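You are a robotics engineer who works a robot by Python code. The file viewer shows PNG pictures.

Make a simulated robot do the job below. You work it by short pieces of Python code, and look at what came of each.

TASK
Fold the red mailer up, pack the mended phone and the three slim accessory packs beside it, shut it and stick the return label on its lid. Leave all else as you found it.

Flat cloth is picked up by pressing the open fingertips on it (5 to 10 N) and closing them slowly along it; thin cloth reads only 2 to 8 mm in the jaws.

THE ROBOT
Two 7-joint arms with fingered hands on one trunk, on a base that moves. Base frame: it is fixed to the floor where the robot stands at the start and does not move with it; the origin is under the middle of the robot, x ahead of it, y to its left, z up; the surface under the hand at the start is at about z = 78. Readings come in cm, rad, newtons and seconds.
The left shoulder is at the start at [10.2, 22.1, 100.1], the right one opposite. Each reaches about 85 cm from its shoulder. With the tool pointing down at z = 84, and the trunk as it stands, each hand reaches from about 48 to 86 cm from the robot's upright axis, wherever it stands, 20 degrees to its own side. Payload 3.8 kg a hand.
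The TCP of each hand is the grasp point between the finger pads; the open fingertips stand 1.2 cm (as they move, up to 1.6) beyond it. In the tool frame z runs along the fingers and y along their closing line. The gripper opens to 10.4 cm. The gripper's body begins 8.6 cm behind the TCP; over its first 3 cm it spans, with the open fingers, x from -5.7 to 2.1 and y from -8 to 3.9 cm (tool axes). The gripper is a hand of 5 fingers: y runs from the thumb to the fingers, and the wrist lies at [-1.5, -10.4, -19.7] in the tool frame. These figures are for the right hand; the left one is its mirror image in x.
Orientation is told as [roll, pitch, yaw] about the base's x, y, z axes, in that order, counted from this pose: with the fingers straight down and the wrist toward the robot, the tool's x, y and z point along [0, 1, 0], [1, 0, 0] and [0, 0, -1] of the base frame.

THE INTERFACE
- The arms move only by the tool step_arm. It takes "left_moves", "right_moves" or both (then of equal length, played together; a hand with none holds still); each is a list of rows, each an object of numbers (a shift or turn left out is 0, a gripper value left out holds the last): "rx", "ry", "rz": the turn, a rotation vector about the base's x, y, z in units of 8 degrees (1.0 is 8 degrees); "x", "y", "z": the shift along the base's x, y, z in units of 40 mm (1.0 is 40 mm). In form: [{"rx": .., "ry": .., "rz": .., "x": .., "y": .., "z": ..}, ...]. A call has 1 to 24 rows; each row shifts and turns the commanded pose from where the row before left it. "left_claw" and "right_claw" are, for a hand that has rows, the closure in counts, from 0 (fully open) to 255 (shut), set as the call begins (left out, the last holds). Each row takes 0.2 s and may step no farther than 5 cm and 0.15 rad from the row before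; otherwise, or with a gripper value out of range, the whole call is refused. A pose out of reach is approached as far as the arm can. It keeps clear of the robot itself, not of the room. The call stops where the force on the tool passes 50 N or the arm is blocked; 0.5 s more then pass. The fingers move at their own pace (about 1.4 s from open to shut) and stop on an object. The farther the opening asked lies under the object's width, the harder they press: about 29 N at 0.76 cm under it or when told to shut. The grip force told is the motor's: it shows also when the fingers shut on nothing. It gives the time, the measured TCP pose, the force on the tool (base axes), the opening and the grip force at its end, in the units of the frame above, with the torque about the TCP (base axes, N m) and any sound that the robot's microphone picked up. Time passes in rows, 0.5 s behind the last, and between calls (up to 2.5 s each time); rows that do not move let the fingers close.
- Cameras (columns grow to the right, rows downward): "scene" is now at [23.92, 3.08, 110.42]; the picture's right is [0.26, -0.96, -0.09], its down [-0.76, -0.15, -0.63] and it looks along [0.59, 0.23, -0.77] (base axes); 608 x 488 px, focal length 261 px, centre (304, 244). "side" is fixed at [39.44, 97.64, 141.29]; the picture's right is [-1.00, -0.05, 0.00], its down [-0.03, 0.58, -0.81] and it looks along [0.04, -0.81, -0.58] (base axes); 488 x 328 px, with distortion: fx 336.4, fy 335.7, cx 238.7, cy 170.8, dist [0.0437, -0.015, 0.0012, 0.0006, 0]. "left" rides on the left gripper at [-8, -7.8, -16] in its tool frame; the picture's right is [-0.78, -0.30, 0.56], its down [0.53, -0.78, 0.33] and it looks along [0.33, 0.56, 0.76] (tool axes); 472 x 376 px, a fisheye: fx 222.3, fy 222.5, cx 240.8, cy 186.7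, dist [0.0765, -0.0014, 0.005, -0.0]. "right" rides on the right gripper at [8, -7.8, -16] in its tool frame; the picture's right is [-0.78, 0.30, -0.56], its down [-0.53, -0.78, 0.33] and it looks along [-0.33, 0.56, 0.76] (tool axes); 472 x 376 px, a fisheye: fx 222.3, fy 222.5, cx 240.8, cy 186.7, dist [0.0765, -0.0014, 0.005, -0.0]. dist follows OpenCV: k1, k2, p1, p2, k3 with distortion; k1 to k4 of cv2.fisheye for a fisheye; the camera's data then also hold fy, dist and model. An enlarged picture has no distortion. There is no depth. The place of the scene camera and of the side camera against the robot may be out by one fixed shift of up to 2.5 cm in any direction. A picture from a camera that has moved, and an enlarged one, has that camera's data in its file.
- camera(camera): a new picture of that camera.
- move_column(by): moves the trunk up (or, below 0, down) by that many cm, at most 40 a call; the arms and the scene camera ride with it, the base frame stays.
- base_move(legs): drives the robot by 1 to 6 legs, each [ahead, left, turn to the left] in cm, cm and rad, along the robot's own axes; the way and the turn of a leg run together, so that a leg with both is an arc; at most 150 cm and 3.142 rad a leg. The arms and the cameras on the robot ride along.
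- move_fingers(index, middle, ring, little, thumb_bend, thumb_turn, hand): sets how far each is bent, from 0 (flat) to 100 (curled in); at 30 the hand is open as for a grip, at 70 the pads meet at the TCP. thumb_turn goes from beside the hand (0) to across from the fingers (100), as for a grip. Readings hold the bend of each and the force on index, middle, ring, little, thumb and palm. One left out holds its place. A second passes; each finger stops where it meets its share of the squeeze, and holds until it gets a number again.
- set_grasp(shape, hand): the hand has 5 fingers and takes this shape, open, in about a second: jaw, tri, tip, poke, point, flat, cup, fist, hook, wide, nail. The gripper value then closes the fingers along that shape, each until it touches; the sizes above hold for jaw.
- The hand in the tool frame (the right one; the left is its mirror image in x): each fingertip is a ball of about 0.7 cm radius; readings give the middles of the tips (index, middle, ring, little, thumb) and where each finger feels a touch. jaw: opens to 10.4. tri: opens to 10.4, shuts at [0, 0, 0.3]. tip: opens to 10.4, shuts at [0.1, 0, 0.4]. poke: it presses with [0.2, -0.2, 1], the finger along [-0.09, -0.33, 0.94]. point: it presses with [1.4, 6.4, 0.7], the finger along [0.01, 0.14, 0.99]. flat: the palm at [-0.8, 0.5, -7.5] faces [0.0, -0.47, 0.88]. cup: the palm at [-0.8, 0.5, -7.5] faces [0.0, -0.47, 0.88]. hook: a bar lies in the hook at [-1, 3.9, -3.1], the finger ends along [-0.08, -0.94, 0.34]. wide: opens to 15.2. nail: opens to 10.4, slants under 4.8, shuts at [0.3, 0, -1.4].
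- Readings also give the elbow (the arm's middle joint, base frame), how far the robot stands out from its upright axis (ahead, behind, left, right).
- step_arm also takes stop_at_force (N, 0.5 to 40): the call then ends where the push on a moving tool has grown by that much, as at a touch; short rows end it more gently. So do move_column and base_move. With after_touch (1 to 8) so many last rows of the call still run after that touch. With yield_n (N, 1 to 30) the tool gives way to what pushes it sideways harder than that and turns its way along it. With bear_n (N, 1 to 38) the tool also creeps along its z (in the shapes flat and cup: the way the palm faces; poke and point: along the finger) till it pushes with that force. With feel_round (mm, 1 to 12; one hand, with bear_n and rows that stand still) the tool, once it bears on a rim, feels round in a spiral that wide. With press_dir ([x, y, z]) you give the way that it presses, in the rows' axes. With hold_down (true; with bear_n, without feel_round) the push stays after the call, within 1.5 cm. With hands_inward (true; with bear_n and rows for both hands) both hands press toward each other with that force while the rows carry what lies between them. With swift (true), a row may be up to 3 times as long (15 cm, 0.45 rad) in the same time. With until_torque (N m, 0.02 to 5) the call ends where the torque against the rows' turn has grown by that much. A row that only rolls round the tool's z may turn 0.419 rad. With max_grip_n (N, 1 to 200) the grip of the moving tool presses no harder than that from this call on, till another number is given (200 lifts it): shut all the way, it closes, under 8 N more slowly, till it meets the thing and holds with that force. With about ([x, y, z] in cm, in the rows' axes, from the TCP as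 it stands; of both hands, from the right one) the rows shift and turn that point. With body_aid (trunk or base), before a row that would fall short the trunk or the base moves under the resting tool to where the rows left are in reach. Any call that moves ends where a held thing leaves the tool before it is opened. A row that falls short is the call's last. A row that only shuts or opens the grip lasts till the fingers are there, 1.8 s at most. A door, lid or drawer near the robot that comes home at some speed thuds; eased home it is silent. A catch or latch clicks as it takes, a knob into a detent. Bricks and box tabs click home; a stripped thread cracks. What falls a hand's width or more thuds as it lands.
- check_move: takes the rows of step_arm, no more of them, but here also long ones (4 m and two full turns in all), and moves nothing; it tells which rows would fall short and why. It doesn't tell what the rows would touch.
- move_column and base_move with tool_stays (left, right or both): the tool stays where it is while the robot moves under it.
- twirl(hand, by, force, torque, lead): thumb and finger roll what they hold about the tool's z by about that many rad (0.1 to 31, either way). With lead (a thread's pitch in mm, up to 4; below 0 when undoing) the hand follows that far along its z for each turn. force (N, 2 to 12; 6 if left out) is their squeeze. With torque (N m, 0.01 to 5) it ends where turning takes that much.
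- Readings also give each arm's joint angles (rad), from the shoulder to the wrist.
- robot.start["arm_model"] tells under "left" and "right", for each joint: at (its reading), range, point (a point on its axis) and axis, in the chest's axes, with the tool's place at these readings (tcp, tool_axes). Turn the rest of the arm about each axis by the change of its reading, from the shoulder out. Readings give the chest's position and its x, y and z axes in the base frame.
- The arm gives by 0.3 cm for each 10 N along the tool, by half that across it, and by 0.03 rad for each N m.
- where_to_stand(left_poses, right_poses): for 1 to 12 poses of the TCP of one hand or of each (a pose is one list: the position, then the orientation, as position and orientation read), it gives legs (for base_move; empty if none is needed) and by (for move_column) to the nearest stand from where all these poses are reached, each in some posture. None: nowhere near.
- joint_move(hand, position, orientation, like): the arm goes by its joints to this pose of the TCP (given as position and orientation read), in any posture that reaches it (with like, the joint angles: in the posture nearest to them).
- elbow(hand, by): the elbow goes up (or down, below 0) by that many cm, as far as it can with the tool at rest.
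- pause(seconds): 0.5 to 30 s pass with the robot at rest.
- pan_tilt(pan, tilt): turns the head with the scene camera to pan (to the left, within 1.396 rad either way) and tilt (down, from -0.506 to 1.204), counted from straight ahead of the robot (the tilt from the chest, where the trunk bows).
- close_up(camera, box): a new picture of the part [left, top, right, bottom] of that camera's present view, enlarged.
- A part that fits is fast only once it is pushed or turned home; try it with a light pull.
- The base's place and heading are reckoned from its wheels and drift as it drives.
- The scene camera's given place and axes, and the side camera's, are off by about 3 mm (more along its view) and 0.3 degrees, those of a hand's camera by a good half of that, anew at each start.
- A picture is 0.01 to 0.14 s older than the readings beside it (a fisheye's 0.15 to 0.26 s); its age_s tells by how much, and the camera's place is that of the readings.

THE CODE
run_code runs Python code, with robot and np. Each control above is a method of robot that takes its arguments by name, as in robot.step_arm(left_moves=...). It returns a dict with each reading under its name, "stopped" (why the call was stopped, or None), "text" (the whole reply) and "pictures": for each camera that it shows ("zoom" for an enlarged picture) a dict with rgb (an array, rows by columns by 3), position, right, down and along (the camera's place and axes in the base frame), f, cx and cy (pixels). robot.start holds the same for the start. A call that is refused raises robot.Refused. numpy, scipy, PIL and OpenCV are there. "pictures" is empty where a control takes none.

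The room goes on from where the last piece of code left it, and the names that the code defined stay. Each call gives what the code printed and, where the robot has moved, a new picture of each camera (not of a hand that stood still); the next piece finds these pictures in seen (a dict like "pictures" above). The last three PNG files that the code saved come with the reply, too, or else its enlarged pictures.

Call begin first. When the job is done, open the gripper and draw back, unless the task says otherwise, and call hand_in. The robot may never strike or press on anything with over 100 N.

Request:
begin()

```text
The code runs in /workdir/runs/start0.
clock: 0.0
left_position: [44.77, 18.61, 102.1]
left_orientation: [0.001, 0.0, 0.001]
left_ft_force: [0.5, 0.1, -0.3]
left_torque: [-0.02, 0.01, -0.01]
left_gripper_width: 10.38
left_gripper_force: 0.0
left_shape: jaw
left_bend: [30.0, 30.0, 30.0, 30.0, 30.0, 97.0]
left_finger forces: [0.0, 0.1, 0.0, 0.0, 0.1, 0.0]
left_fingertips: [[-0.6, 5.82, 0.36], [1.08, 5.86, 0.29], [2.85, 6.07, 0.0], [4.27, 5.72, -1.94], [-0.01, -5.81, 0.22]]
left_joint angles: [1.813, 0.951, -0.681, 2.236, 1.393, -2.011, 1.061]
left_elbow: [28.79, 44.86, 100.98]
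right_position: [48.9, -18.7, 107.61]
right_orientation: [0.0, 0.0, -0.001]
right_ft_force: [-0.1, 0.9, -1.0]
right_torque: [-0.02, 0.03, 0.01]
right_gripper_width: 10.36
right_gripper_force: 0.1
right_shape: jaw
right_bend: [30.0, 30.0, 30.0, 30.0, 30.0, 97.0]
right_finger forces: [0.1, 0.0, 0.0, 0.0, 0.1, 0.0]
right_fingertips: [[0.62, 5.78, 0.26], [-1.09, 5.88, 0.47], [-2.8, 5.87, -0.02], [-4.31, 5.7, -1.89], [-0.03, -5.93, 0.2]]
right_joint angles: [2.023, 0.853, -0.812, 1.972, 1.374, -2.011, 0.944]
right_elbow: [30.53, -42.85, 104.7]
trunk travel left (down, up): [-10.0, 35.6]
robot x, y, heading: [0.14, 0.17, 0.001]
stands out: [56.5, 31.6, 52.5, 50.6]
chest position: [6.35, 0.04, 101.42]
chest axes: [[0.9459, 0.0, -0.3246], [0.0, 1.0, 0.0], [0.3246, 0.0, 0.9459]]
head pan, tilt: [0.283, 0.567]
at 0 s; pictures: scene, right, left, side
```

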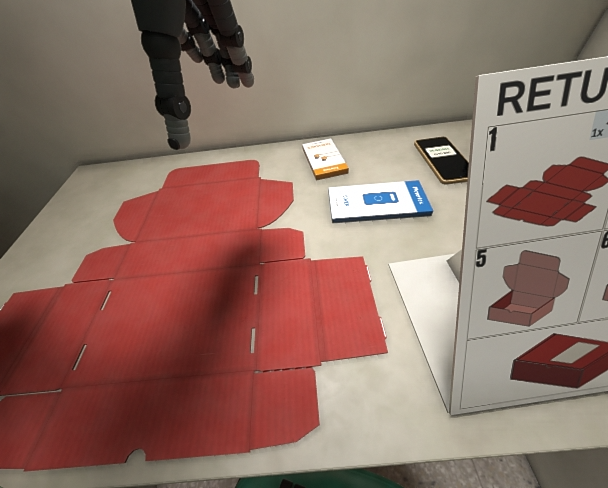

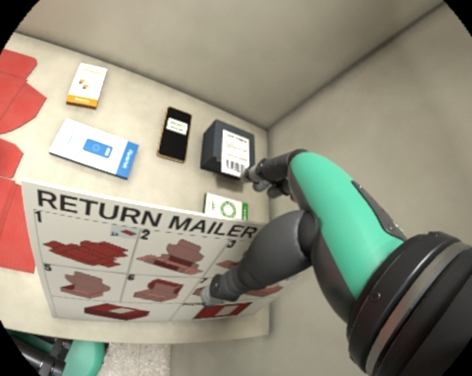

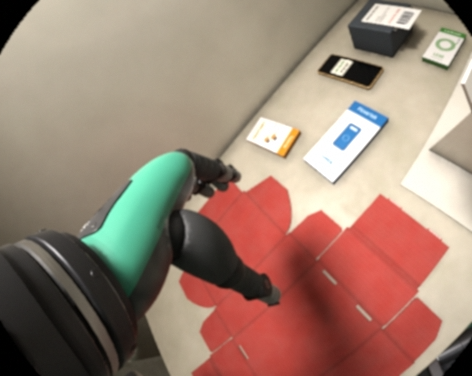

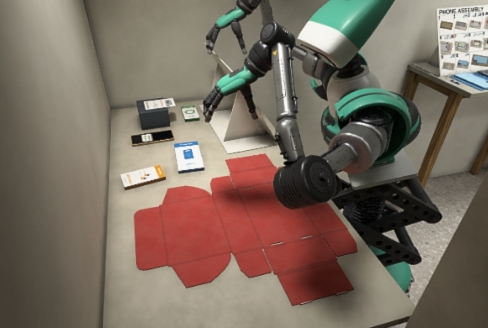

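```python
from PIL import Image
print(robot.start.keys())
print(robot.start["arm_model"])
r=robot.pan_tilt(pan=-0.6,tilt=0.45)
print(r['text'])
p=robot.camera(camera='scene')
print(p.keys()); print({k:v for k,v in p['pictures']['scene'].items() if k!='rgb'})
```

```text
dict_keys(['stopped', 'text', 'clock', 'left_position', 'left_orientation', 'left_ft_force', 'left_torque', 'left_gripper_width', 'left_gripper_force', 'left_shape', 'left_bend', 'left_finger forces', 'left_fingertips', 'left_joint angles', 'left_elbow', 'right_position', 'right_orientation', 'right_ft_force', 'right_torque', 'right_gripper_width', 'right_gripper_force', 'right_shape', 'right_bend', 'right_finger forces', 'right_fingertips', 'right_joint angles', 'right_elbow', 'trunk travel left (down, up)', 'robot x, y, heading', 'stands out', 'chest position', 'chest axes', 'head pan, tilt', 'pictures', 'arm_model'])
{'left': {'at': [1.81392, 0.95051, -0.6805, 2.23646, 1.39242, -2.0101, 1.06133], 'range': [[-1.15192, 2.96706], [-0.40143, 2.56563], [-2.56563, 2.56563], [0.03491, 2.51327], [-2.86234, 2.86234], [-2.00713, 2.00713], [-3.00197, 3.00197]], 'point': [[3.96, 15.21, 0.02], [3.96, 22.11, 0.02], [8.9, 29.24, 1.24], [21.35, 44.79, 6.71], [22.12, 37.72, 14.97], [19.78, 20.1, 28.44], [24.34, 20.1, 25.36]], 'axis': [[0.0, -1.0, 0.0], [-0.2411, 0.0, 0.9705], [-0.5641, -0.8137, -0.1402], [0.7655, -0.4518, -0.4581], [0.105, 0.7902, -0.6038], [-0.4889, -0.4877, -0.7232], [-0.8284, -0.0001, 0.5601]], 'slides': [False, False, False, False, False, False, False], 'tcp': [36.06, 18.6, 13.17], 'tool_axes': [[-0.0001, 1.0, 0.0001], [0.9459, 0.0, 0.3245], [0.3245, 0.0001, -0.9459]]}, 'right': {'at': [2.02284, 0.85399, -0.8114, 1.97152, 1.3741, -2.0101, 0.94352], 'range': [[-1.15192, 2.96706], [-0.40143, 2.56563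], [-2.56563, 2.56563], [0.03491, 2.51327], [-2.86234, 2.86234], [-2.00713, 2.00713], [-3.00197, 3.00197]], 'point': [[3.96, -15.21, 0.02], [3.96, -22.11, 0.02], [9.14, -28.72, 2.53], [21.78, -42.72, 10.94], [23.03, -36.53, 19.83], [21.81, -20.19, 34.96], [26.37, -20.19, 31.88]], 'axis': [[0.0, -1.0, 0.0], [0.4371, 0.0, -0.8994], [0.5909, -0.7539, 0.2871], [-0.7839, -0.4523, 0.4254], [-0.0548, 0.7328, 0.6782], [0.4534, -0.5869, 0.6708], [0.8285, 0.0, -0.5601]], 'slides': [False, False, False, False, False, False, False], 'tcp': [38.09, -18.69, 19.69], 'tool_axes': [[0.0, 1.0, 0.0], [0.9459, 0.0, 0.3246], [0.3246, 0.0, -0.9459]]}}
clock: 1.6
left_position: [44.77, 18.61, 102.1]
left_orientation: [0.001, 0.0, 0.001]
left_ft_force: [-0.1, -0.2, -0.9]
left_torque: [-0.01, 0.0, 0.03]
left_gripper_width: 10.38
left_gripper_force: 0.1
left_shape: jaw
left_bend: [30.0, 30.0, 30.0, 30.0, 30.0, 97.0]
left_finger forces: [0.0, 0.1, 0.1, 0.0, 0.0, 0.0]
left_fingertips: [[-0.6, 5.82, 0.36], [1.08, 5.86, 0.29], [2.85, 6.07, 0.0], [4.27, 5.72, -1.94], [-0.01, -5.81, 0.22]]
left_joint angles: [1.813, 0.951, -0.681, 2.236, 1.393, -2.011, 1.061]
left_elbow: [28.79, 44.86, 100.98]
right_position: [48.89, -18.7, 107.61]
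right_orientation: [0.0, 0.0, -0.001]
right_ft_force: [0.1, 0.2, -0.5]
right_torque: [0.03, -0.02, -0.01]
right_gripper_width: 10.36
right_gripper_force: 0.2
right_shape: jaw
right_bend: [30.0, 30.0, 30.0, 30.0, 30.0, 97.0]
right_finger forces: [0.0, 0.1, 0.0, 0.1, 0.0, 0.0]
right_fingertips: [[0.62, 5.78, 0.26], [-1.09, 5.88, 0.47], [-2.8, 5.87, -0.02], [-4.31, 5.7, -1.89], [-0.03, -5.93, 0.2]]
right_joint angles: [2.023, 0.853, -0.812, 1.972, 1.374, -2.011, 0.944]
right_elbow: [30.53, -42.85, 104.7]
trunk travel left (down, up): [-10.0, 35.6]
robot x, y, heading: [0.14, 0.17, 0.001]
stands out: [56.5, 31.6, 52.5, 50.6]
chest position: [6.35, 0.04, 101.42]
chest axes: [[0.9459, 0.0, -0.3246], [0.0, 1.0, 0.0], [0.3246, 0.0, 0.9459]]
head pan, tilt: [-0.599, 0.45]
dict_keys(['stopped', 'text', 'taken', 'pictures'])
{'position': array([ 23.25,  -6.45, 112.05]), 'right': array([-0.5334, -0.8258,  0.183 ]), 'down': array([-0.6321,  0.2454, -0.735 ]), 'along': array([ 0.562 , -0.5077, -0.6529]), 'f': 261.0, 'cx': 304.0, 'cy': 244.0, 'age_s': 0.023}
at 2 s; pictures: scene, side
```

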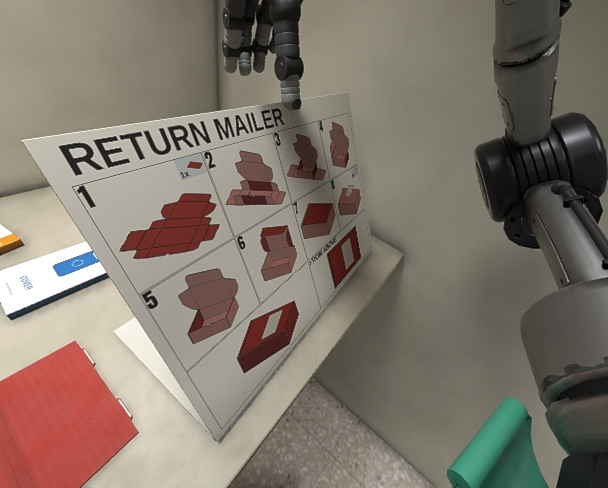

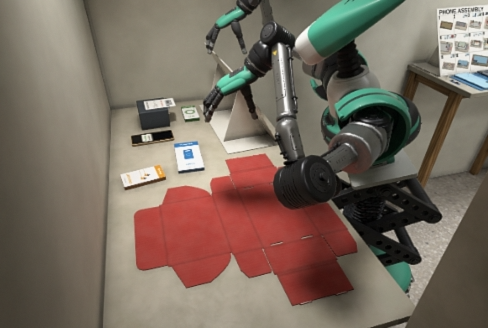

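```python
def zoom(cam,box,name=None):
    p=robot.close_up(camera=cam,box=box)['pictures']['zoom']
    if name: Image.fromarray(p['rgb']).save(name)
    return p
z1=zoom('scene',[80,140,240,300],'z1.png')
z2=zoom('scene',[210,100,370,260],'z2.png')
z3=zoom('scene',[170,210,380,390],'z3.png')
print(z1['rgb'].shape)
```

```text
(488, 608, 3)
at 2 s; pictures: z1.png, z2.png, z3.png
```

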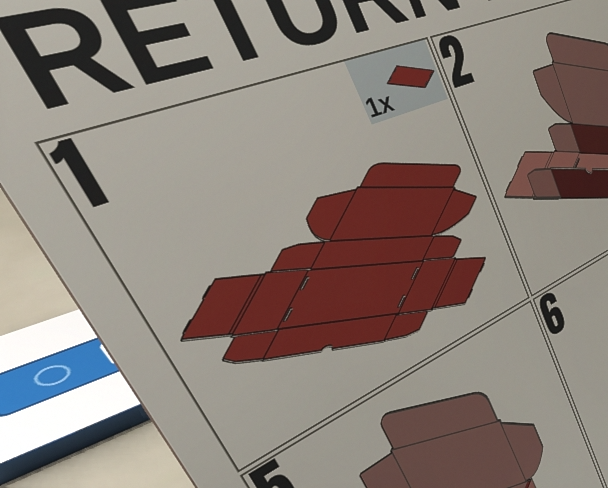

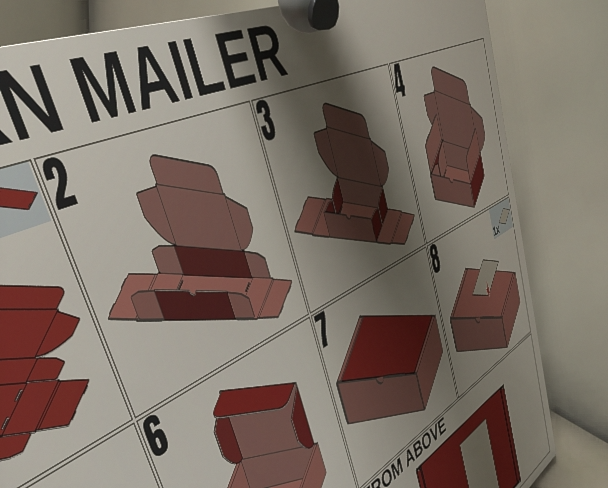

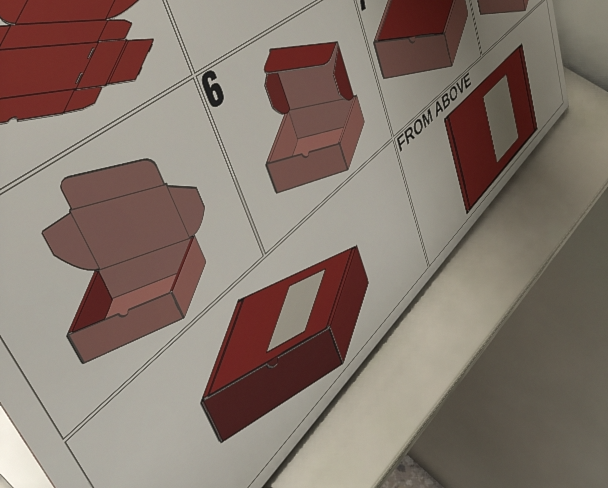

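```python
import cv2
from scipy.spatial.transform import Rotation as Rot
def cam_proj(c,P):
    P=np.atleast_2d(np.asarray(P,float))-c['position']
    X=P@c['right'];Y=P@c['down'];Z=P@c['along']
    m=c.get('model'); d=c.get('dist'); fx=c['f']; fy=c.get('fy',fx)
    if d is None:
        x=X/Z;y=Y/Z
    elif len(d)==4:
        r=np.hypot(X,Y); th=np.arctan2(r,Z)
        td=th*(1+d[0]*th**2+d[1]*th**4+d[2]*th**6+d[3]*th**8)
        x=X/np.maximum(r,1e-9)*td;y=Y/np.maximum(r,1e-9)*td
    else:
        a=X/Z;b=Y/Z;r2=a*a+b*b;k=1+d[0]*r2+d[1]*r2**2+d[4]*r2**3
        x=a*k+2*d[2]*a*b+d[3]*(r2+2*a*a); y=b*k+d[2]*(r2+2*b*b)+2*d[3]*a*b
    uv=np.stack([c['cx']+fx*x,c['cy']+fy*y],1)
    if d is None or len(d)!=4: uv[Z<=0]=-1e4
    return uv
def cam_ray(c,uv):
    uv=np.atleast_2d(np.asarray(uv,float)); d=c.get('dist'); fx=c['f']; fy=c.get('fy',fx)
    x=(uv[:,0]-c['cx'])/fx;y=(uv[:,1]-c['cy'])/fy
    if d is None: v=np.stack([x,y,np.ones_like(x)],1)
    elif len(d)==4:
        td=np.hypot(x,y);th=td.copy()
        for i in range(20): th=td/(1+d[0]*th**2+d[1]*th**4+d[2]*th**6+d[3]*th**8)
        v=np.stack([np.sin(th)*x/np.maximum(td,1e-9),np.sin(th)*y/np.maximum(td,1e-9),np.cos(th)],1)
    else:
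        K=np.array([[fx,0,c['cx']],[0,fy,c['cy']],[0,0,1]])
        u=cv2.undistortPoints(uv.reshape(-1,1,2),K,np.array(d,float)).reshape(-1,2)
        v=np.c_[u,np.ones(len(u))]
    w=v@np.array([c['right'],c['down'],c['along']])
    return w/np.linalg.norm(w,axis=1,keepdims=True)
def on_z(c,uv,z):
    w=cam_ray(c,uv); t=(z-c['position'][2])/w[:,2]
    return c['position']+w*t[:,None]
def tri(obs):
    A=np.zeros((3,3));b=np.zeros(3)
    for c,uv in obs:
        w=cam_ray(c,uv)[0];M=np.eye(3)-np.outer(w,w);A+=M;b+=M@c['position']
    P=np.linalg.solve(A,b)
    return P,[np.round(cam_proj(c,P)[0]-uv,1) for c,uv in obs]
def topview(c,z,xr,yr,s=12,grid=5):
    # up = +x, left = +y
    H=int((xr[1]-xr[0])*s);W=int((yr[1]-yr[0])*s)
    xx=xr[1]-(np.arange(H))/s; yy=yr[1]-(np.arange(W))/s
    X,Y=np.meshgrid(xx,yy,indexing='ij')
    uv=cam_proj(c,np.stack([X.ravel(),Y.ravel(),np.full(X.size,z)],1)).reshape(H,W,2).astype(np.float32)
    im=cv2.remap(np.ascontiguousarray(c['rgb']),uv[...,0],uv[...,1],cv2.INTER_CUBIC)
    if grid:
        for x in np.arange(np.ceil(xr[0]/grid)*grid,xr[1],grid):
            r=int((xr[1]-x)*s); cv2.putText(im,'%g'%x,(2,r+4),0,0.4,(255,255,0),1)
            for y in np.arange(np.ceil(yr[0]/grid)*grid,yr[1],grid):
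                cv2.drawMarker(im,(int((yr[1]-y)*s),r),(0,255,255),cv2.MARKER_CROSS,5,1)
        for y in np.arange(np.ceil(yr[0]/grid)*grid,yr[1],grid):
            cv2.putText(im,'%g'%y,(int((yr[1]-y)*s)-8,12),0,0.4,(255,255,0),1)
    return im
def save(im,name): Image.fromarray(im).save(name)
def pic(cam): return robot.camera(camera=cam)['pictures'][cam]
for k,v in robot.start['pictures'].items(): print(k,{a:b for a,b in v.items() if a!='rgb'})
# sign rectification through homography
c0=pic('scene')
src=np.float32([[22,138],[348,93],[371,253],[219,442]])
Wd,Hd=1400,1000
Hm=cv2.getPerspectiveTransform(np.float32([[0,0],[Wd,0],[Wd,Hd],[0,Hd]]),src)
out=np.zeros((Hd,Wd,3),np.uint8)
gx,gy=np.meshgrid(np.arange(Wd),np.arange(Hd))
uv=cv2.perspectiveTransform(np.stack([gx,gy],-1).astype(np.float32).reshape(-1,1,2),Hm).reshape(-1,2)
rays=cam_ray(c0,uv)
for l in range(20,380,90):
  for t in range(90,440,72):
    z=zoom('scene',[l,t,l+101,t+81])
    q=cam_proj(z,z['position']+rays*30).reshape(Hd,Wd,2).astype(np.float32)
    m=(q[...,0]>2)&(q[...,0]<605)&(q[...,1]>2)&(q[...,1]<485)
    im=cv2.remap(z['rgb'],q[...,0],q[...,1],cv2.INTER_LINEAR); out[m]=im[m]
save(np.clip(out.astype(float)*1.4,0,255).astype(np.uint8),'sign.png')
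s0=robot.start['pictures']
save(topview(s0['scene'],78,(20,95),(-35,55),s=11),'top0.png')
save(topview(s0['side'],78,(15,95),(-60,55),s=9),'top1.png')
```

```text
scene {'position': array([ 23.92,   3.08, 110.42]), 'right': array([ 0.2636, -0.9604, -0.0904]), 'down': array([-0.7621, -0.1499, -0.6298]), 'along': array([ 0.5913,  0.235 , -0.7715]), 'f': 261.0, 'cx': 304.0, 'cy': 244.0, 'age_s': 0.037}
right {'position': array([ 41.08, -10.66, 123.6 ]), 'right': array([ 0.2964, -0.7763,  0.5563]), 'down': array([-0.7767, -0.5349, -0.3324]), 'along': array([ 0.5556, -0.3335, -0.7615]), 'f': 222.3, 'cx': 240.8, 'cy': 186.7, 'fy': 222.5, 'dist': array([ 0.0765, -0.0014,  0.005 , -0.    ]), 'model': 'fisheye', 'age_s': 0.229}
left {'position': array([ 37.03,  10.57, 118.06]), 'right': array([-0.2964, -0.7763, -0.5564]), 'down': array([-0.7773,  0.5346, -0.3317]), 'along': array([ 0.555 ,  0.3342, -0.7618]), 'f': 222.3, 'cx': 240.8, 'cy': 186.7, 'fy': 222.5, 'dist': array([ 0.0765, -0.0014,  0.005 , -0.    ]), 'model': 'fisheye', 'age_s': 0.205}
side {'position': array([ 39.44,  97.64, 141.29]), 'right': array([-0.9988, -0.0496,  0.    ]), 'down': array([-0.029 ,  0.5842, -0.8111]), 'along': array([ 0.0402, -0.8101, -0.5849]), 'f': 336.4, 'cx': 238.7, 'cy': 170.8, 'fy': 335.7, 'dist': array([ 0.0437, -0.015 ,  0.0012,  0.0006,  0.    ]), 'model': 'radial', 'age_s': 0.026}
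at 2 s; pictures: sign.png, top0.png, top1.png
```

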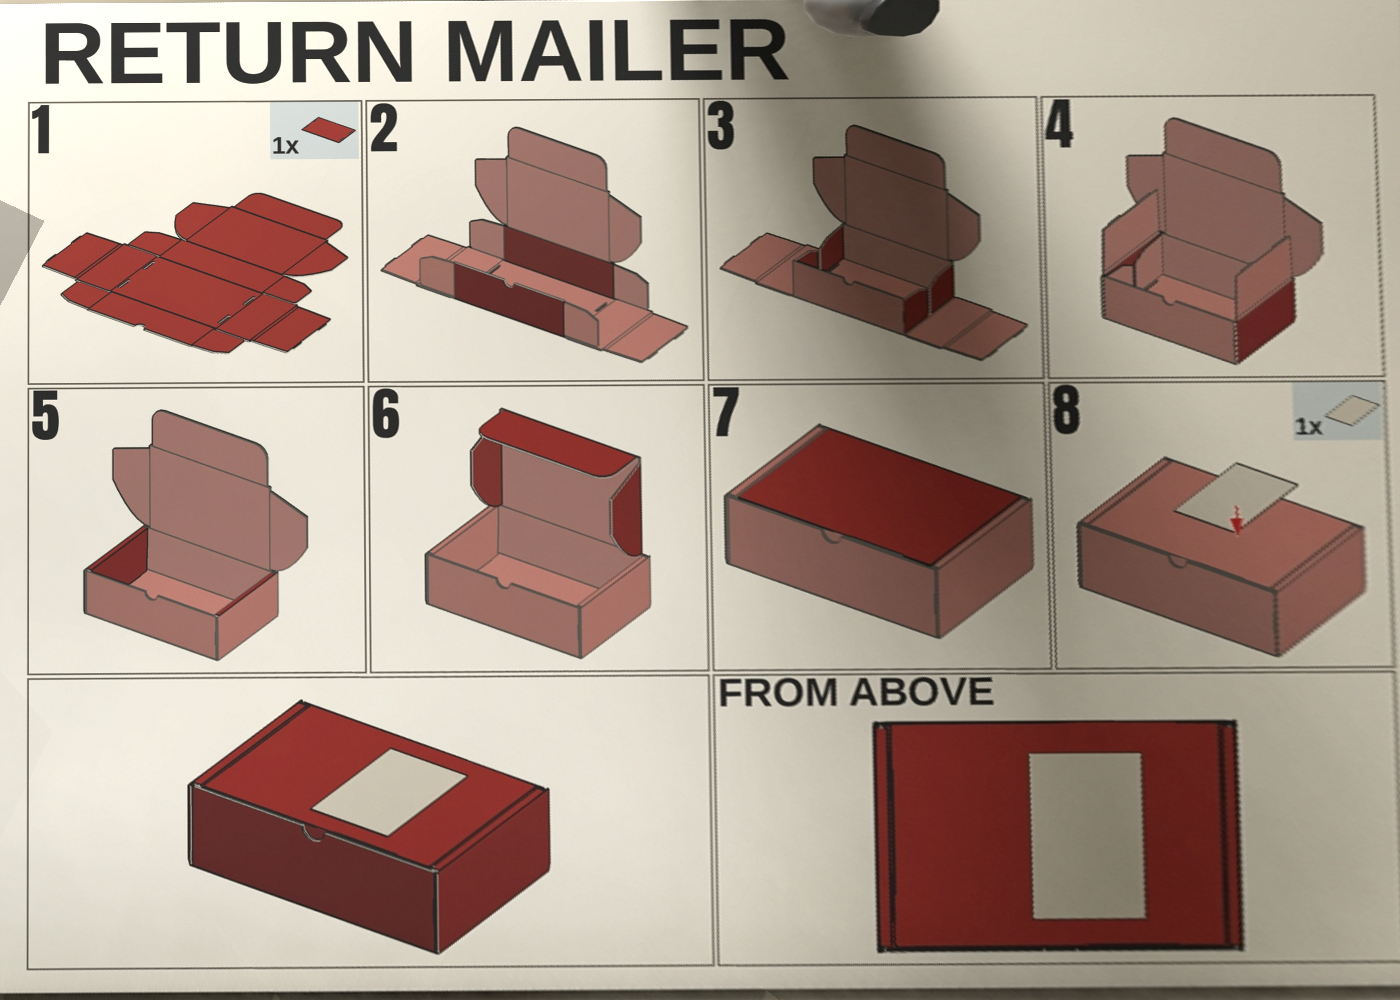

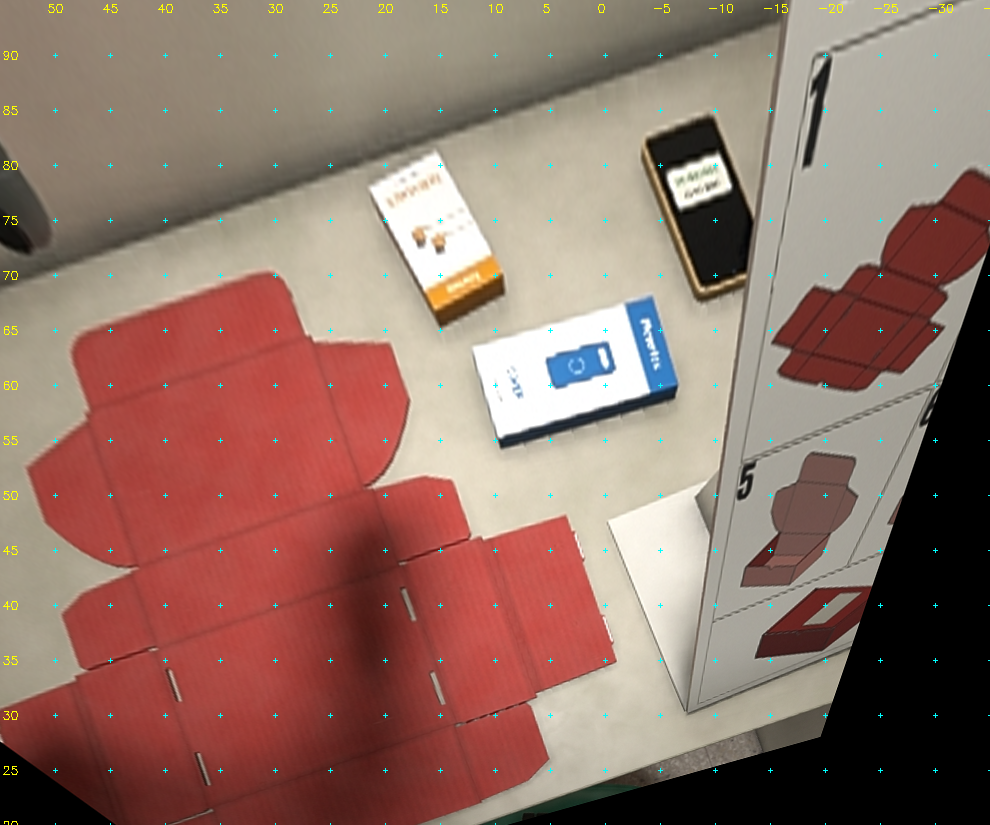

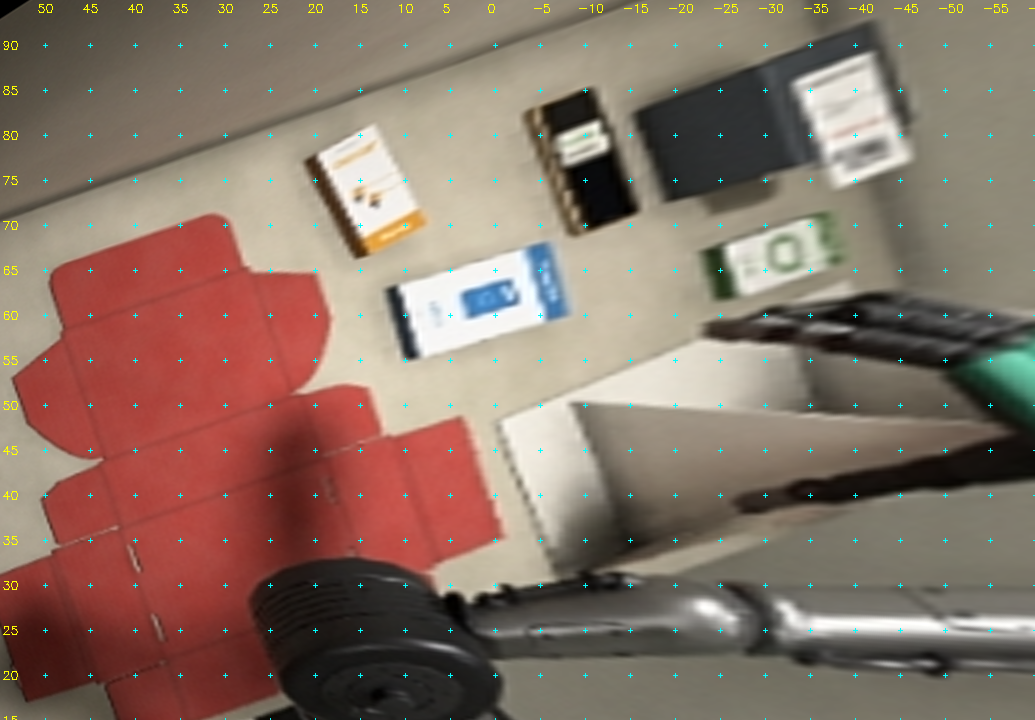

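```python
robot.pan_tilt(pan=1.39,tilt=0.3); a=pic('scene'); save(a['rgb'],'a.png')
robot.pan_tilt(pan=-1.39,tilt=0.3); b=pic('scene'); save(b['rgb'],'b.png')
robot.pan_tilt(pan=0.8,tilt=0.75); c1=pic('scene')
```

```text
at 9 s; pictures: scene, side, a.png, b.png
```

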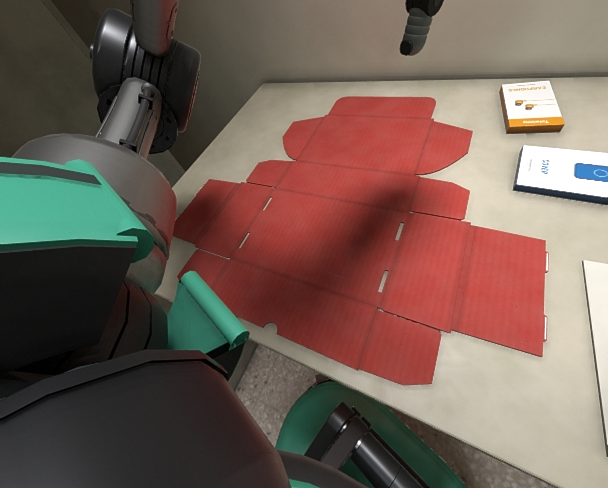

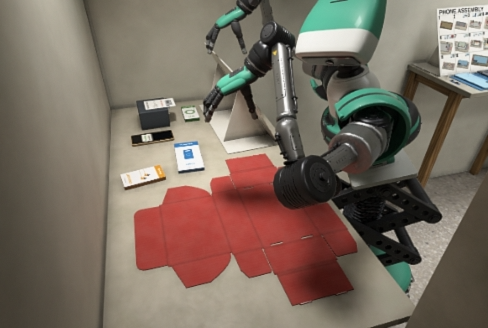

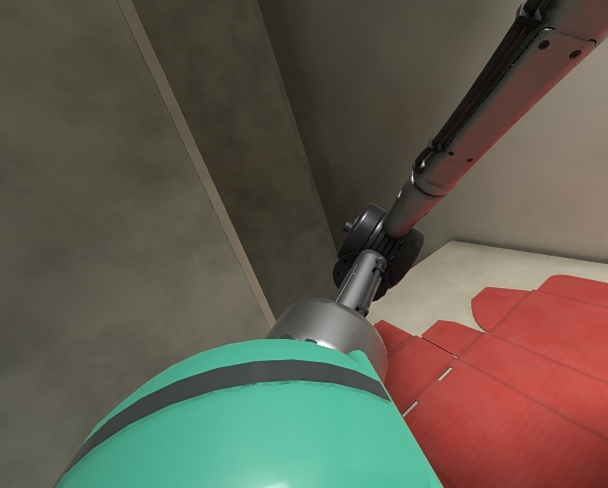

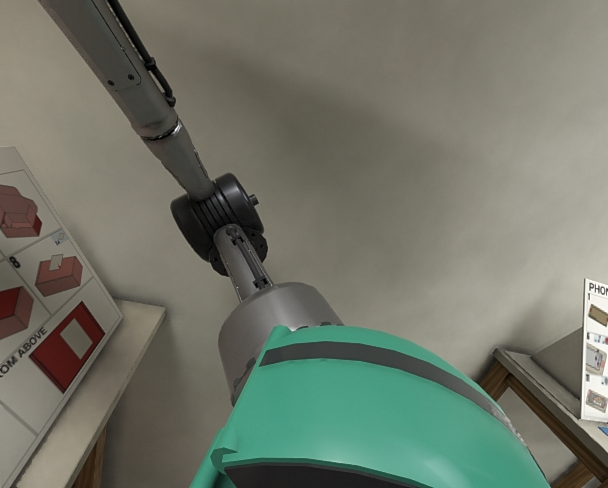

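```python
sd=pic('side')
def az(c,uv):
    w=cam_ray(c,uv); return np.degrees(np.arctan2(w[:,1],w[:,0])), np.degrees(np.arcsin(w[:,2]))
print(a['position'])
print(az(a,[[118,0],[268,328],[132,0],[275,320],[258,0],[335,255]]))
print(az(sd,[[488,178],[410,328]]))
th=np.radians(19)
def T(P):
    P=np.atleast_2d(P); return np.round(np.c_[P[:,0]*np.cos(th)+P[:,1]*np.sin(th),-P[:,0]*np.sin(th)+P[:,1]*np.cos(th),P[:,2]],1)
print('table corners c1',T(on_z(c1,[[264,83],[608,78],[250,340],[540,488],[172,190]],78)))
print('side',T(on_z(sd,[[110,110],[103,328],[414,305],[390,328],[276,125]],78)))
print('b',T(on_z(b,[[165,307],[115,298],[60,488],[495,349],[608,465]],78)))
print('side2',T(on_z(sd,[[406,66],[465,93],[488,92]],78)))
save(topview(c1,78,(10,80),(-5,65),s=14),'top0.png')
zoom('side',[380,0,488,110],'z1.png')
zoom('side',[100,70,230,200],'z2.png')
```

```text
[ 16.87  11.54 116.06]
(array([100.98412979, 101.59103722,  98.97878784,  99.25487142,
        79.13359132,  79.90489787]), array([ 27.76043657, -33.05294838,  27.50771663, -32.27351368,
        23.37395301, -24.13260349]))
(array([-129.42746635, -129.80209004]), array([-29.11407514, -52.38797644]))
table corners c1 [[ 82.6  49.9  78. ]
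 [ 82.  -19.7  78. ]
 [ 22.4  17.1  78. ]
 [ 22.  -12.3  78. ]
 [ 41.9  49.8  78. ]]
side [[ 85.  -62.8  78. ]
 [ 84.4  37.8  78. ]
 [ 23.3  50.3  78. ]
 [ 31.1  53.2  78. ]
 [ 21.8 -30.6  78. ]]
b [[ 22.6 -63.2  78. ]
 [ 31.7 -63.3  78. ]
 [ 22.7 -33.7  78. ]
 [-73.2 -70.7  78. ]
 [-70.1 -38.9  78. ]]
side2 [[-72.3 -74.9  78. ]
 [-73.  -35.1  78. ]
 [-83.7 -33.   78. ]]
at 9 s; pictures: top0.png, z1.png, z2.png
```

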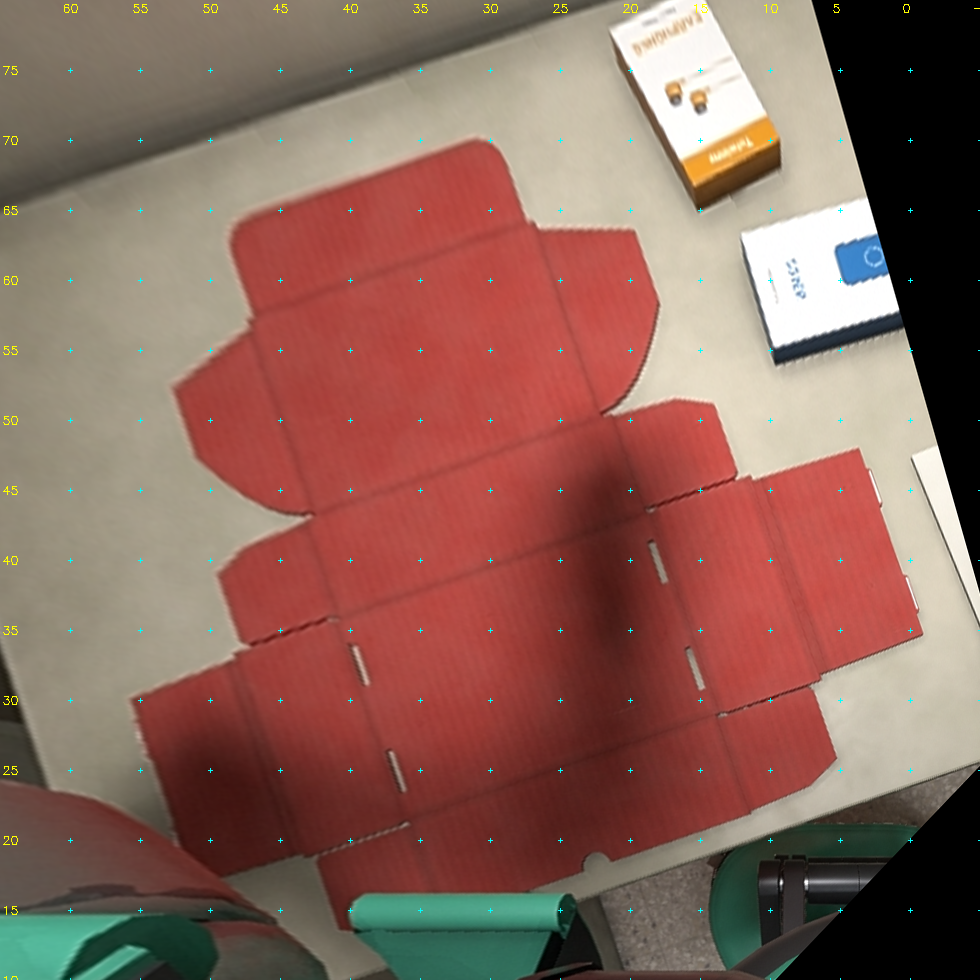

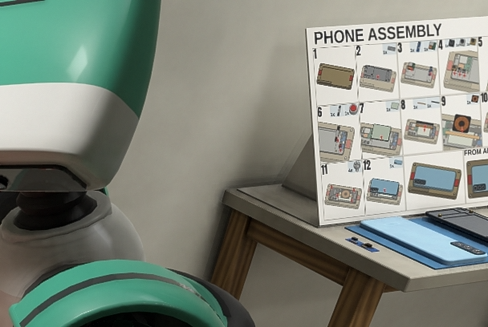

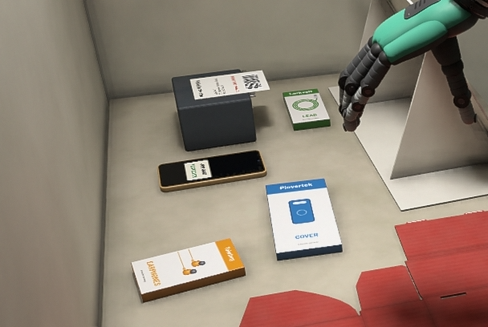

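```python
def brief(r,hands=('left','right')):
    s='t=%.1f stopped=%s'%(r.get('clock',-1),r['stopped'])
    for h in hands:
        s+='\n %s p=%s o=%s F=%s T=%s w=%s g=%s ff=%s elbow=%s'%(h,list(r[h+'_position']),list(r[h+'_orientation']),list(r[h+'_ft_force']),list(r[h+'_torque']),r[h+'_gripper_width'],r[h+'_gripper_force'],list(r[h+'_finger forces']),list(r[h+'_elbow']))
    print(s)
r=robot.move_column(by=15)
print(r['text'])
print({k:type(v) for k,v in r.items()})
robot.pan_tilt(pan=1.39,tilt=0.5)
```

```text
clock: 11.6
left_position: [44.98, 18.55, 117.04]
left_orientation: [-0.001, 0.003, -0.002]
left_ft_force: [0.2, -0.1, -0.2]
left_torque: [0.01, 0.0, -0.02]
left_gripper_width: 10.38
left_gripper_force: 0.1
left_shape: jaw
left_bend: [30.0, 30.0, 30.0, 30.0, 30.0, 97.0]
left_finger forces: [0.1, 0.0, 0.1, 0.0, 0.0, 0.1]
left_fingertips: [[-0.6, 5.82, 0.36], [1.08, 5.86, 0.29], [2.85, 6.07, 0.0], [4.27, 5.72, -1.94], [-0.01, -5.81, 0.22]]
left_joint angles: [1.436, 0.827, -0.634, 2.105, 1.155, -1.995, 0.911]
left_elbow: [25.26, 42.6, 114.43]
right_position: [48.95, -18.64, 122.42]
right_orientation: [-0.002, 0.007, 0.001]
right_ft_force: [0.2, 0.5, 0.0]
right_torque: [-0.02, 0.05, -0.02]
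right_gripper_width: 10.36
right_gripper_force: 0.1
right_shape: jaw
right_bend: [30.0, 30.0, 30.0, 30.0, 30.0, 97.0]
right_finger forces: [0.0, 0.0, 0.0, 0.0, 0.0, 0.0]
right_fingertips: [[0.62, 5.78, 0.26], [-1.09, 5.88, 0.47], [-2.8, 5.87, -0.02], [-4.31, 5.7, -1.89], [-0.03, -5.93, 0.2]]
right_joint angles: [1.632, 0.717, -0.71, 1.838, 1.133, -2.009, 0.794]
right_elbow: [27.46, -39.83, 118.22]
trunk travel left (down, up): [-25.0, 20.6]
robot x, y, heading: [0.15, 0.17, 0.001]
stands out: [56.6, 31.6, 50.3, 47.9]
chest position: [0.42, -0.01, 117.74]
chest axes: [[0.9933, 0.0, -0.1152], [0.0, 1.0, 0.0001], [0.1152, -0.0001, 0.9933]]
head pan, tilt: [0.798, 0.749]
{'stopped': <class 'NoneType'>, 'text': <class 'str'>, 'clock': <class 'float'>, 'left_position': <class 'list'>, 'left_orientation': <class 'list'>, 'left_ft_force': <class 'list'>, 'left_torque': <class 'list'>, 'left_gripper_width': <class 'float'>, 'left_gripper_force': <class 'float'>, 'left_shape': <class 'str'>, 'left_bend': <class 'list'>, 'left_finger forces': <class 'list'>, 'left_fingertips': <class 'list'>, 'left_joint angles': <class 'list'>, 'left_elbow': <class 'list'>, 'right_position': <class 'list'>, 'right_orientation': <class 'list'>, 'right_ft_force': <class 'list'>, 'right_torque': <class 'list'>, 'right_gripper_width': <class 'float'>, 'right_gripper_force': <class 'float'>, 'right_shape': <class 'str'>, 'right_bend': <class 'list'>, 'right_finger forces': <class 'list'>, 'right_fingertips': <class 'list'>, 'right_joint angles': <class 'list'>, 'right_elbow': <class 'list'>, 'trunk travel left (down, up)': <class 'list'>, 'robot x, y, heading': <class 'list'>, 'stands out': <class 'list'>, 'chest position': <class 'list'>, 'chest axes': <class 'list'>, 'head pan, tilt': <class 'list'>,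 'pictures': <class 'dict'>}
at 13 s; pictures: scene, right, left, side
```

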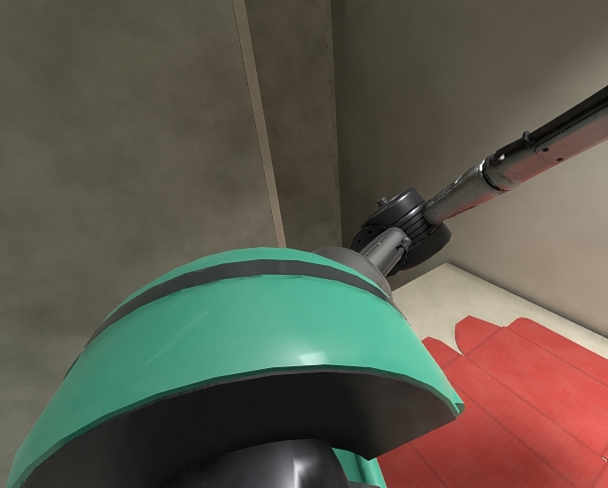

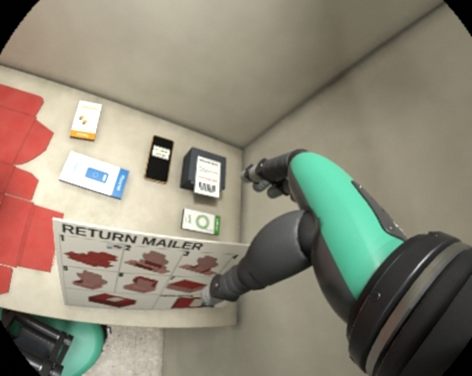

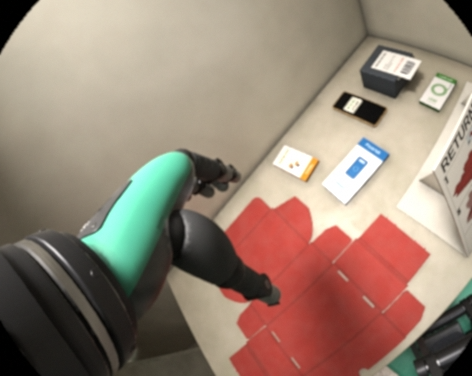

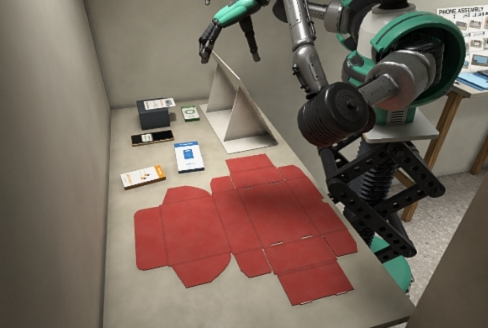

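```python
a2=seen['scene']; print(a2['position'])
print(az(a2,[[232,0],[278,247],[245,0],[286,247],[332,0],[341,240]]))
def cross2(p,a1,q,a2_):
    d1=np.array([np.cos(np.radians(a1)),np.sin(np.radians(a1))]);d2=np.array([np.cos(np.radians(a2_)),np.sin(np.radians(a2_))])
    t=np.linalg.solve(np.c_[d1,-d2],q[:2]-p[:2]); return np.r_[p[:2]+t[0]*d1,0]
A=az(a2,[[255,120],[265,120]])[0]
print(T(cross2(a2['position'],A[0],sd['position'],-129.6)),T(cross2(a2['position'],A[1],sd['position'],-129.6)))
print('sign TL',tri([(s0['scene'],[479,75]),(c0,[22,138]),(s0['right'],[22,182]),(seen['right'],[53,218])]))
print(T(tri([(s0['scene'],[479,75]),(c0,[22,138]),(s0['right'],[22,182]),(seen['right'],[53,218])])[0]))
print('BL',T(tri([(s0['scene'],[450,414]),(c0,[219,442]),(s0['right'],[53,317]),(seen['right'],[65,304])])[0]))
AM=robot.start['arm_model']
def fk(h,q,chest_p=None,chest_R=None,pts=False):
    m=AM[h]; R=np.eye(3); t=np.zeros(3); P=[];Ax=[]
    for i in range(7):
        ax=np.array(m['axis'][i]);ax=ax/np.linalg.norm(ax);p=np.array(m['point'][i])
        P.append(R@p+t);Ax.append(R@ax)
        Ri=Rot.from_rotvec(ax*(q[i]-m['at'][i])).as_matrix()
        t=R@(p-Ri@p)+t; R=R@Ri
    p=R@np.array(m['tcp'])+t; Rt=R@np.array(m['tool_axes']).T
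    P=np.array(P);Ax=np.array(Ax)
    if chest_p is not None:
        p=chest_R@p+chest_p;Rt=chest_R@Rt;P=P@chest_R.T+chest_p;Ax=Ax@chest_R.T
    return (p,Rt,P,Ax) if pts else (p,Rt)
def chest(r): return np.array(r['chest position']),np.array(r['chest axes']).T
for h in ('left','right'):
    print(fk(h,r[h+'_joint angles'],*chest(r),pts=True)[:3])
```

```text
[  7.07  11.11 131.97]
(array([89.60900646, 89.70335702, 87.5342867 , 87.73187121, 73.36719553,
       73.8057814 ]), array([ 14.23843681, -29.33715731,  14.09383868, -29.64632093,
        12.63516417, -29.4360513 ]))
[[26.3 53.3  0. ]] [[28.5 54.7  0. ]]
sign TL (array([ 43.6618391 ,  -1.69154188, 103.98644328]), [array([-0.6, -3.9]), array([-15. ,   0.1]), array([4.1, 1.1]), array([1.8, 2.3])])
[[ 40.7 -15.8 104. ]]
BL [[ 26.  -16.6  79.2]]
(array([ 44.90429356,  18.54823649, 117.01376457]), array([[ 3.81123414e-04,  9.99962588e-01, -4.19682641e-03],
       [ 9.99999894e-01, -4.56039929e-04, -3.20410072e-04],
       [-2.94334252e-04, -4.19668407e-03, -9.99962645e-01]]), array([[  4.355772  ,  15.199998  , 117.305195  ],
       [  4.355772  ,  22.099998  , 117.305885  ],
       [ 10.09771881,  28.54889086, 115.8338429 ],
       [ 25.35313159,  42.40331292, 114.40954022],
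       [ 30.06016995,  36.11437731, 121.96549385],
       [ 34.54423954,  20.06089893, 136.78241145],
       [ 37.83947599,  20.05793407, 132.37572757]]))
(array([ 48.88027991, -18.61654917, 122.54395188]), array([[-0.00275938,  0.99998914, -0.0046894 ],
       [ 0.99999564,  0.00274298, -0.00109818],
       [-0.00108454, -0.00469241, -0.99999235]]), array([[  4.355772  , -15.220002  , 117.302153  ],
       [  4.355772  , -22.120002  , 117.301463  ],
       [ 10.95036281, -27.88205498, 116.93824309],
       [ 27.71903062, -39.86069835, 118.28077721],
       [ 32.88549087, -34.55590731, 126.28511202],
       [ 38.53540787, -20.12318142, 142.32100592],
       [ 41.82798255, -20.11925685, 137.91233369]]))
at 13 s; pictures: none, as the robot has not moved
```

```python
r=robot.base_move(legs=[[-13.9,-9.1,0],[0,0,0.331]])
brief(r); print(r['robot x, y, heading'],r['stands out'])
r=robot.pan_tilt(pan=0.3,tilt=0.7)
```

```text
t=16.0 stopped=None
 left p=[22.2, 23.49, 117.21] o=[-0.002, 0.0, 0.337] F=[-0.1, -0.2, 0.2] T=[0.02, 0.02, 0.02] w=10.38 g=0.0 ff=[0.0, 0.1, 0.0, 0.0, 0.0, 0.0] elbow=[-3.93, 39.33, 114.74]
 right p=[38.47, -10.33, 122.64] o=[0.0, 0.0, 0.338] F=[-0.5, 0.6, -0.6] T=[0.01, -0.01, 0.03] w=10.36 g=0.1 ff=[0.1, 0.0, 0.1, 0.0, 0.0, 0.1] elbow=[25.41, -37.82, 118.19]
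[-13.16, -8.76, 0.337] [56.5, 34.4, 50.3, 47.8]
at 18 s; pictures: scene, right, left, side
```

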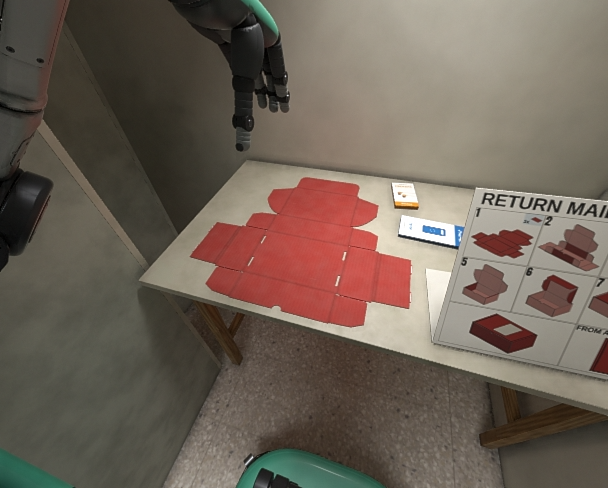

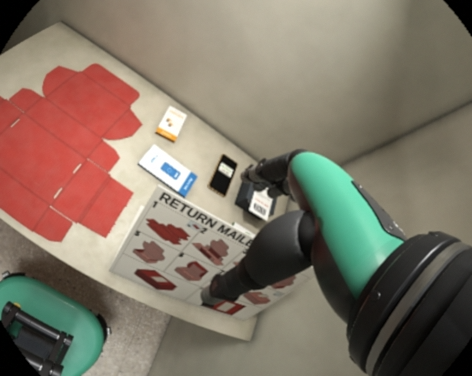

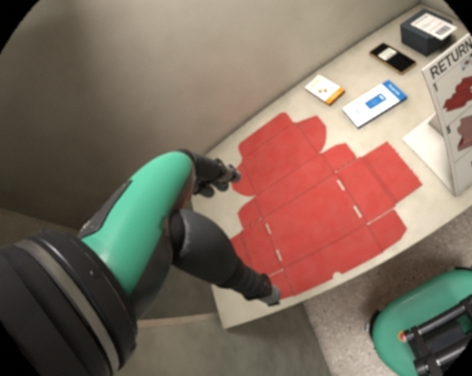

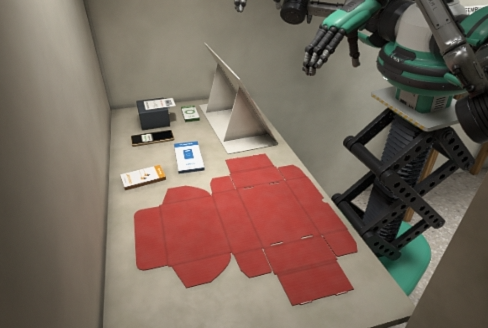

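```python
TH=np.radians(19.0)
RW=Rot.from_euler('z',TH).as_matrix()   # W -> base
R0=np.array([[0,1,0],[1,0,0],[0,0,-1.]]).T
SHIFT={'scene':np.zeros(3),'side':np.zeros(3)}
def camW(c,name=None):
    d=dict(c)
    for k in ('position','right','down','along'): d[k]=RW.T@np.array(c[k])
    if name in SHIFT: d['position']=d['position']+SHIFT[name]
    return d
def picW(n): return camW(pic(n),n)
def zoomW(n,box,name=None): return camW(zoom(n,[int(round(b)) for b in box],name),n)
def rpy2R(o): return Rot.from_euler('xyz',o).as_matrix()@R0
def R2rpy(R): return Rot.from_matrix(R@R0.T).as_euler('xyz')
def Rw(roll=0,pitch=0,yaw=0): return Rot.from_euler('xyz',[roll,pitch,yaw],degrees=True).as_matrix()@R0
LAST={}
def upd(r):
    if 'left_position' in r: LAST.update(r)
    return r
upd(r)
def pose(h,r=None):
    r=r or LAST
    return RW.T@np.array(r[h+'_position']),RW.T@rpy2R(r[h+'_orientation'])
def tips(h,r=None):
    r=r or LAST; p,R=pose(h,r); return p+np.array(r[h+'_fingertips'])@R.T
def rd(x,n=1): return np.round(np.asarray(x,float),n).tolist()
def st(r=None,hands=('left','right')):
    r=r or LAST
    print('t=%.1f stopped=%s'%(r.get('clock',-1),r['stopped']))
    for h in hands:
        p,R=pose(h,r)
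        print(' ',h,'p',rd(p,2),'rpy',rd(np.degrees(R2rpy(R))),'F',rd(RW.T@r[h+'_ft_force']),'w',r[h+'_gripper_width'],'ff',r[h+'_finger forces'],'elb',rd(RW.T@r[h+'_elbow']))
def mosaic(n,z,xr,yr,s=16,k=3,grid=5):
    c=picW(n); Hh,Ww=c['rgb'].shape[:2]
    base=topview(c,z,xr,yr,s,0)
    cs=np.array([[x,y,z] for x in np.linspace(*xr,5) for y in np.linspace(*yr,5)]); uv=cam_proj(c,cs)
    l,t=np.maximum(uv.min(0),0); rr,b=np.minimum(uv.max(0),[Ww,Hh])
    w,h=Ww/k,Hh/k
    H,W=base.shape[:2]; X,Y=np.meshgrid(xr[1]-np.arange(H)/s,yr[1]-np.arange(W)/s,indexing='ij')
    P=np.stack([X.ravel(),Y.ravel(),np.full(X.size,z)],1)
    for x0 in np.arange(l,rr,w*0.85):
        for y0 in np.arange(t,b,h*0.85):
            x1=min(x0,Ww-w-1);y1=min(y0,Hh-h-1)
            zc=zoomW(n,[x1,y1,x1+w,y1+h]); q=cam_proj(zc,P).reshape(H,W,2).astype(np.float32)
            hh,ww=zc['rgb'].shape[:2]
            m=(q[...,0]>2)&(q[...,0]<ww-3)&(q[...,1]>2)&(q[...,1]<hh-3)
            base[m]=cv2.remap(zc['rgb'],q[...,0],q[...,1],cv2.INTER_LINEAR)[m]
    if grid:
        for x in np.arange(np.ceil(xr[0]/grid)*grid,xr[1],grid):
            r_=int((xr[1]-x)*s); cv2.putText(base,'%g'%x,(2,r_+4),0,0.4,(255,255,0),1)
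            for y in np.arange(np.ceil(yr[0]/grid)*grid,yr[1],grid):
                cv2.drawMarker(base,(int((yr[1]-y)*s),r_),(0,255,255),cv2.MARKER_CROSS,5,1)
        for y in np.arange(np.ceil(yr[0]/grid)*grid,yr[1],grid):
            cv2.putText(base,'%g'%y,(int((yr[1]-y)*s)-8,12),0,0.4,(255,255,0),1)
    return base
sc=picW('scene')
print('floor line',rd(on_z(sc,[[222,365],[162,488],[488,385],[497,488]],0)))
save(mosaic('scene',78.15,(20,85),(-20,52),s=16,k=4),'m1.png')
save(mosaic('left',78.15,(20,85),(-20,52),s=16,k=3),'m2.png')
save(mosaic('right',78.15,(20,85),(-20,52),s=16,k=3),'m3.png')
st()
```

```text
floor line [[28.0, 54.0, 0.0], [-16.9, 53.3, 0.0], [54.6, -63.9, 0.0], [19.1, -61.6, 0.0]]
t=17.8 stopped=None
  left p [28.66, 14.93, 117.2] rpy [-0.1, 0.0, 0.3] F [-0.8, 0.6, -1.1] w 10.38 ff [0.0, 0.0, 0.0, 0.0, 0.0, 0.0] elb [9.1, 38.5, 114.7]
  right p [33.02, -22.35, 122.63] rpy [0.0, 0.0, 0.4] F [-0.5, -0.2, -0.3] w 10.36 ff [0.0, 0.0, 0.1, 0.0, 0.0, 0.0] elb [11.7, -44.0, 118.2]
at 18 s; pictures: m1.png, m2.png, m3.png
```

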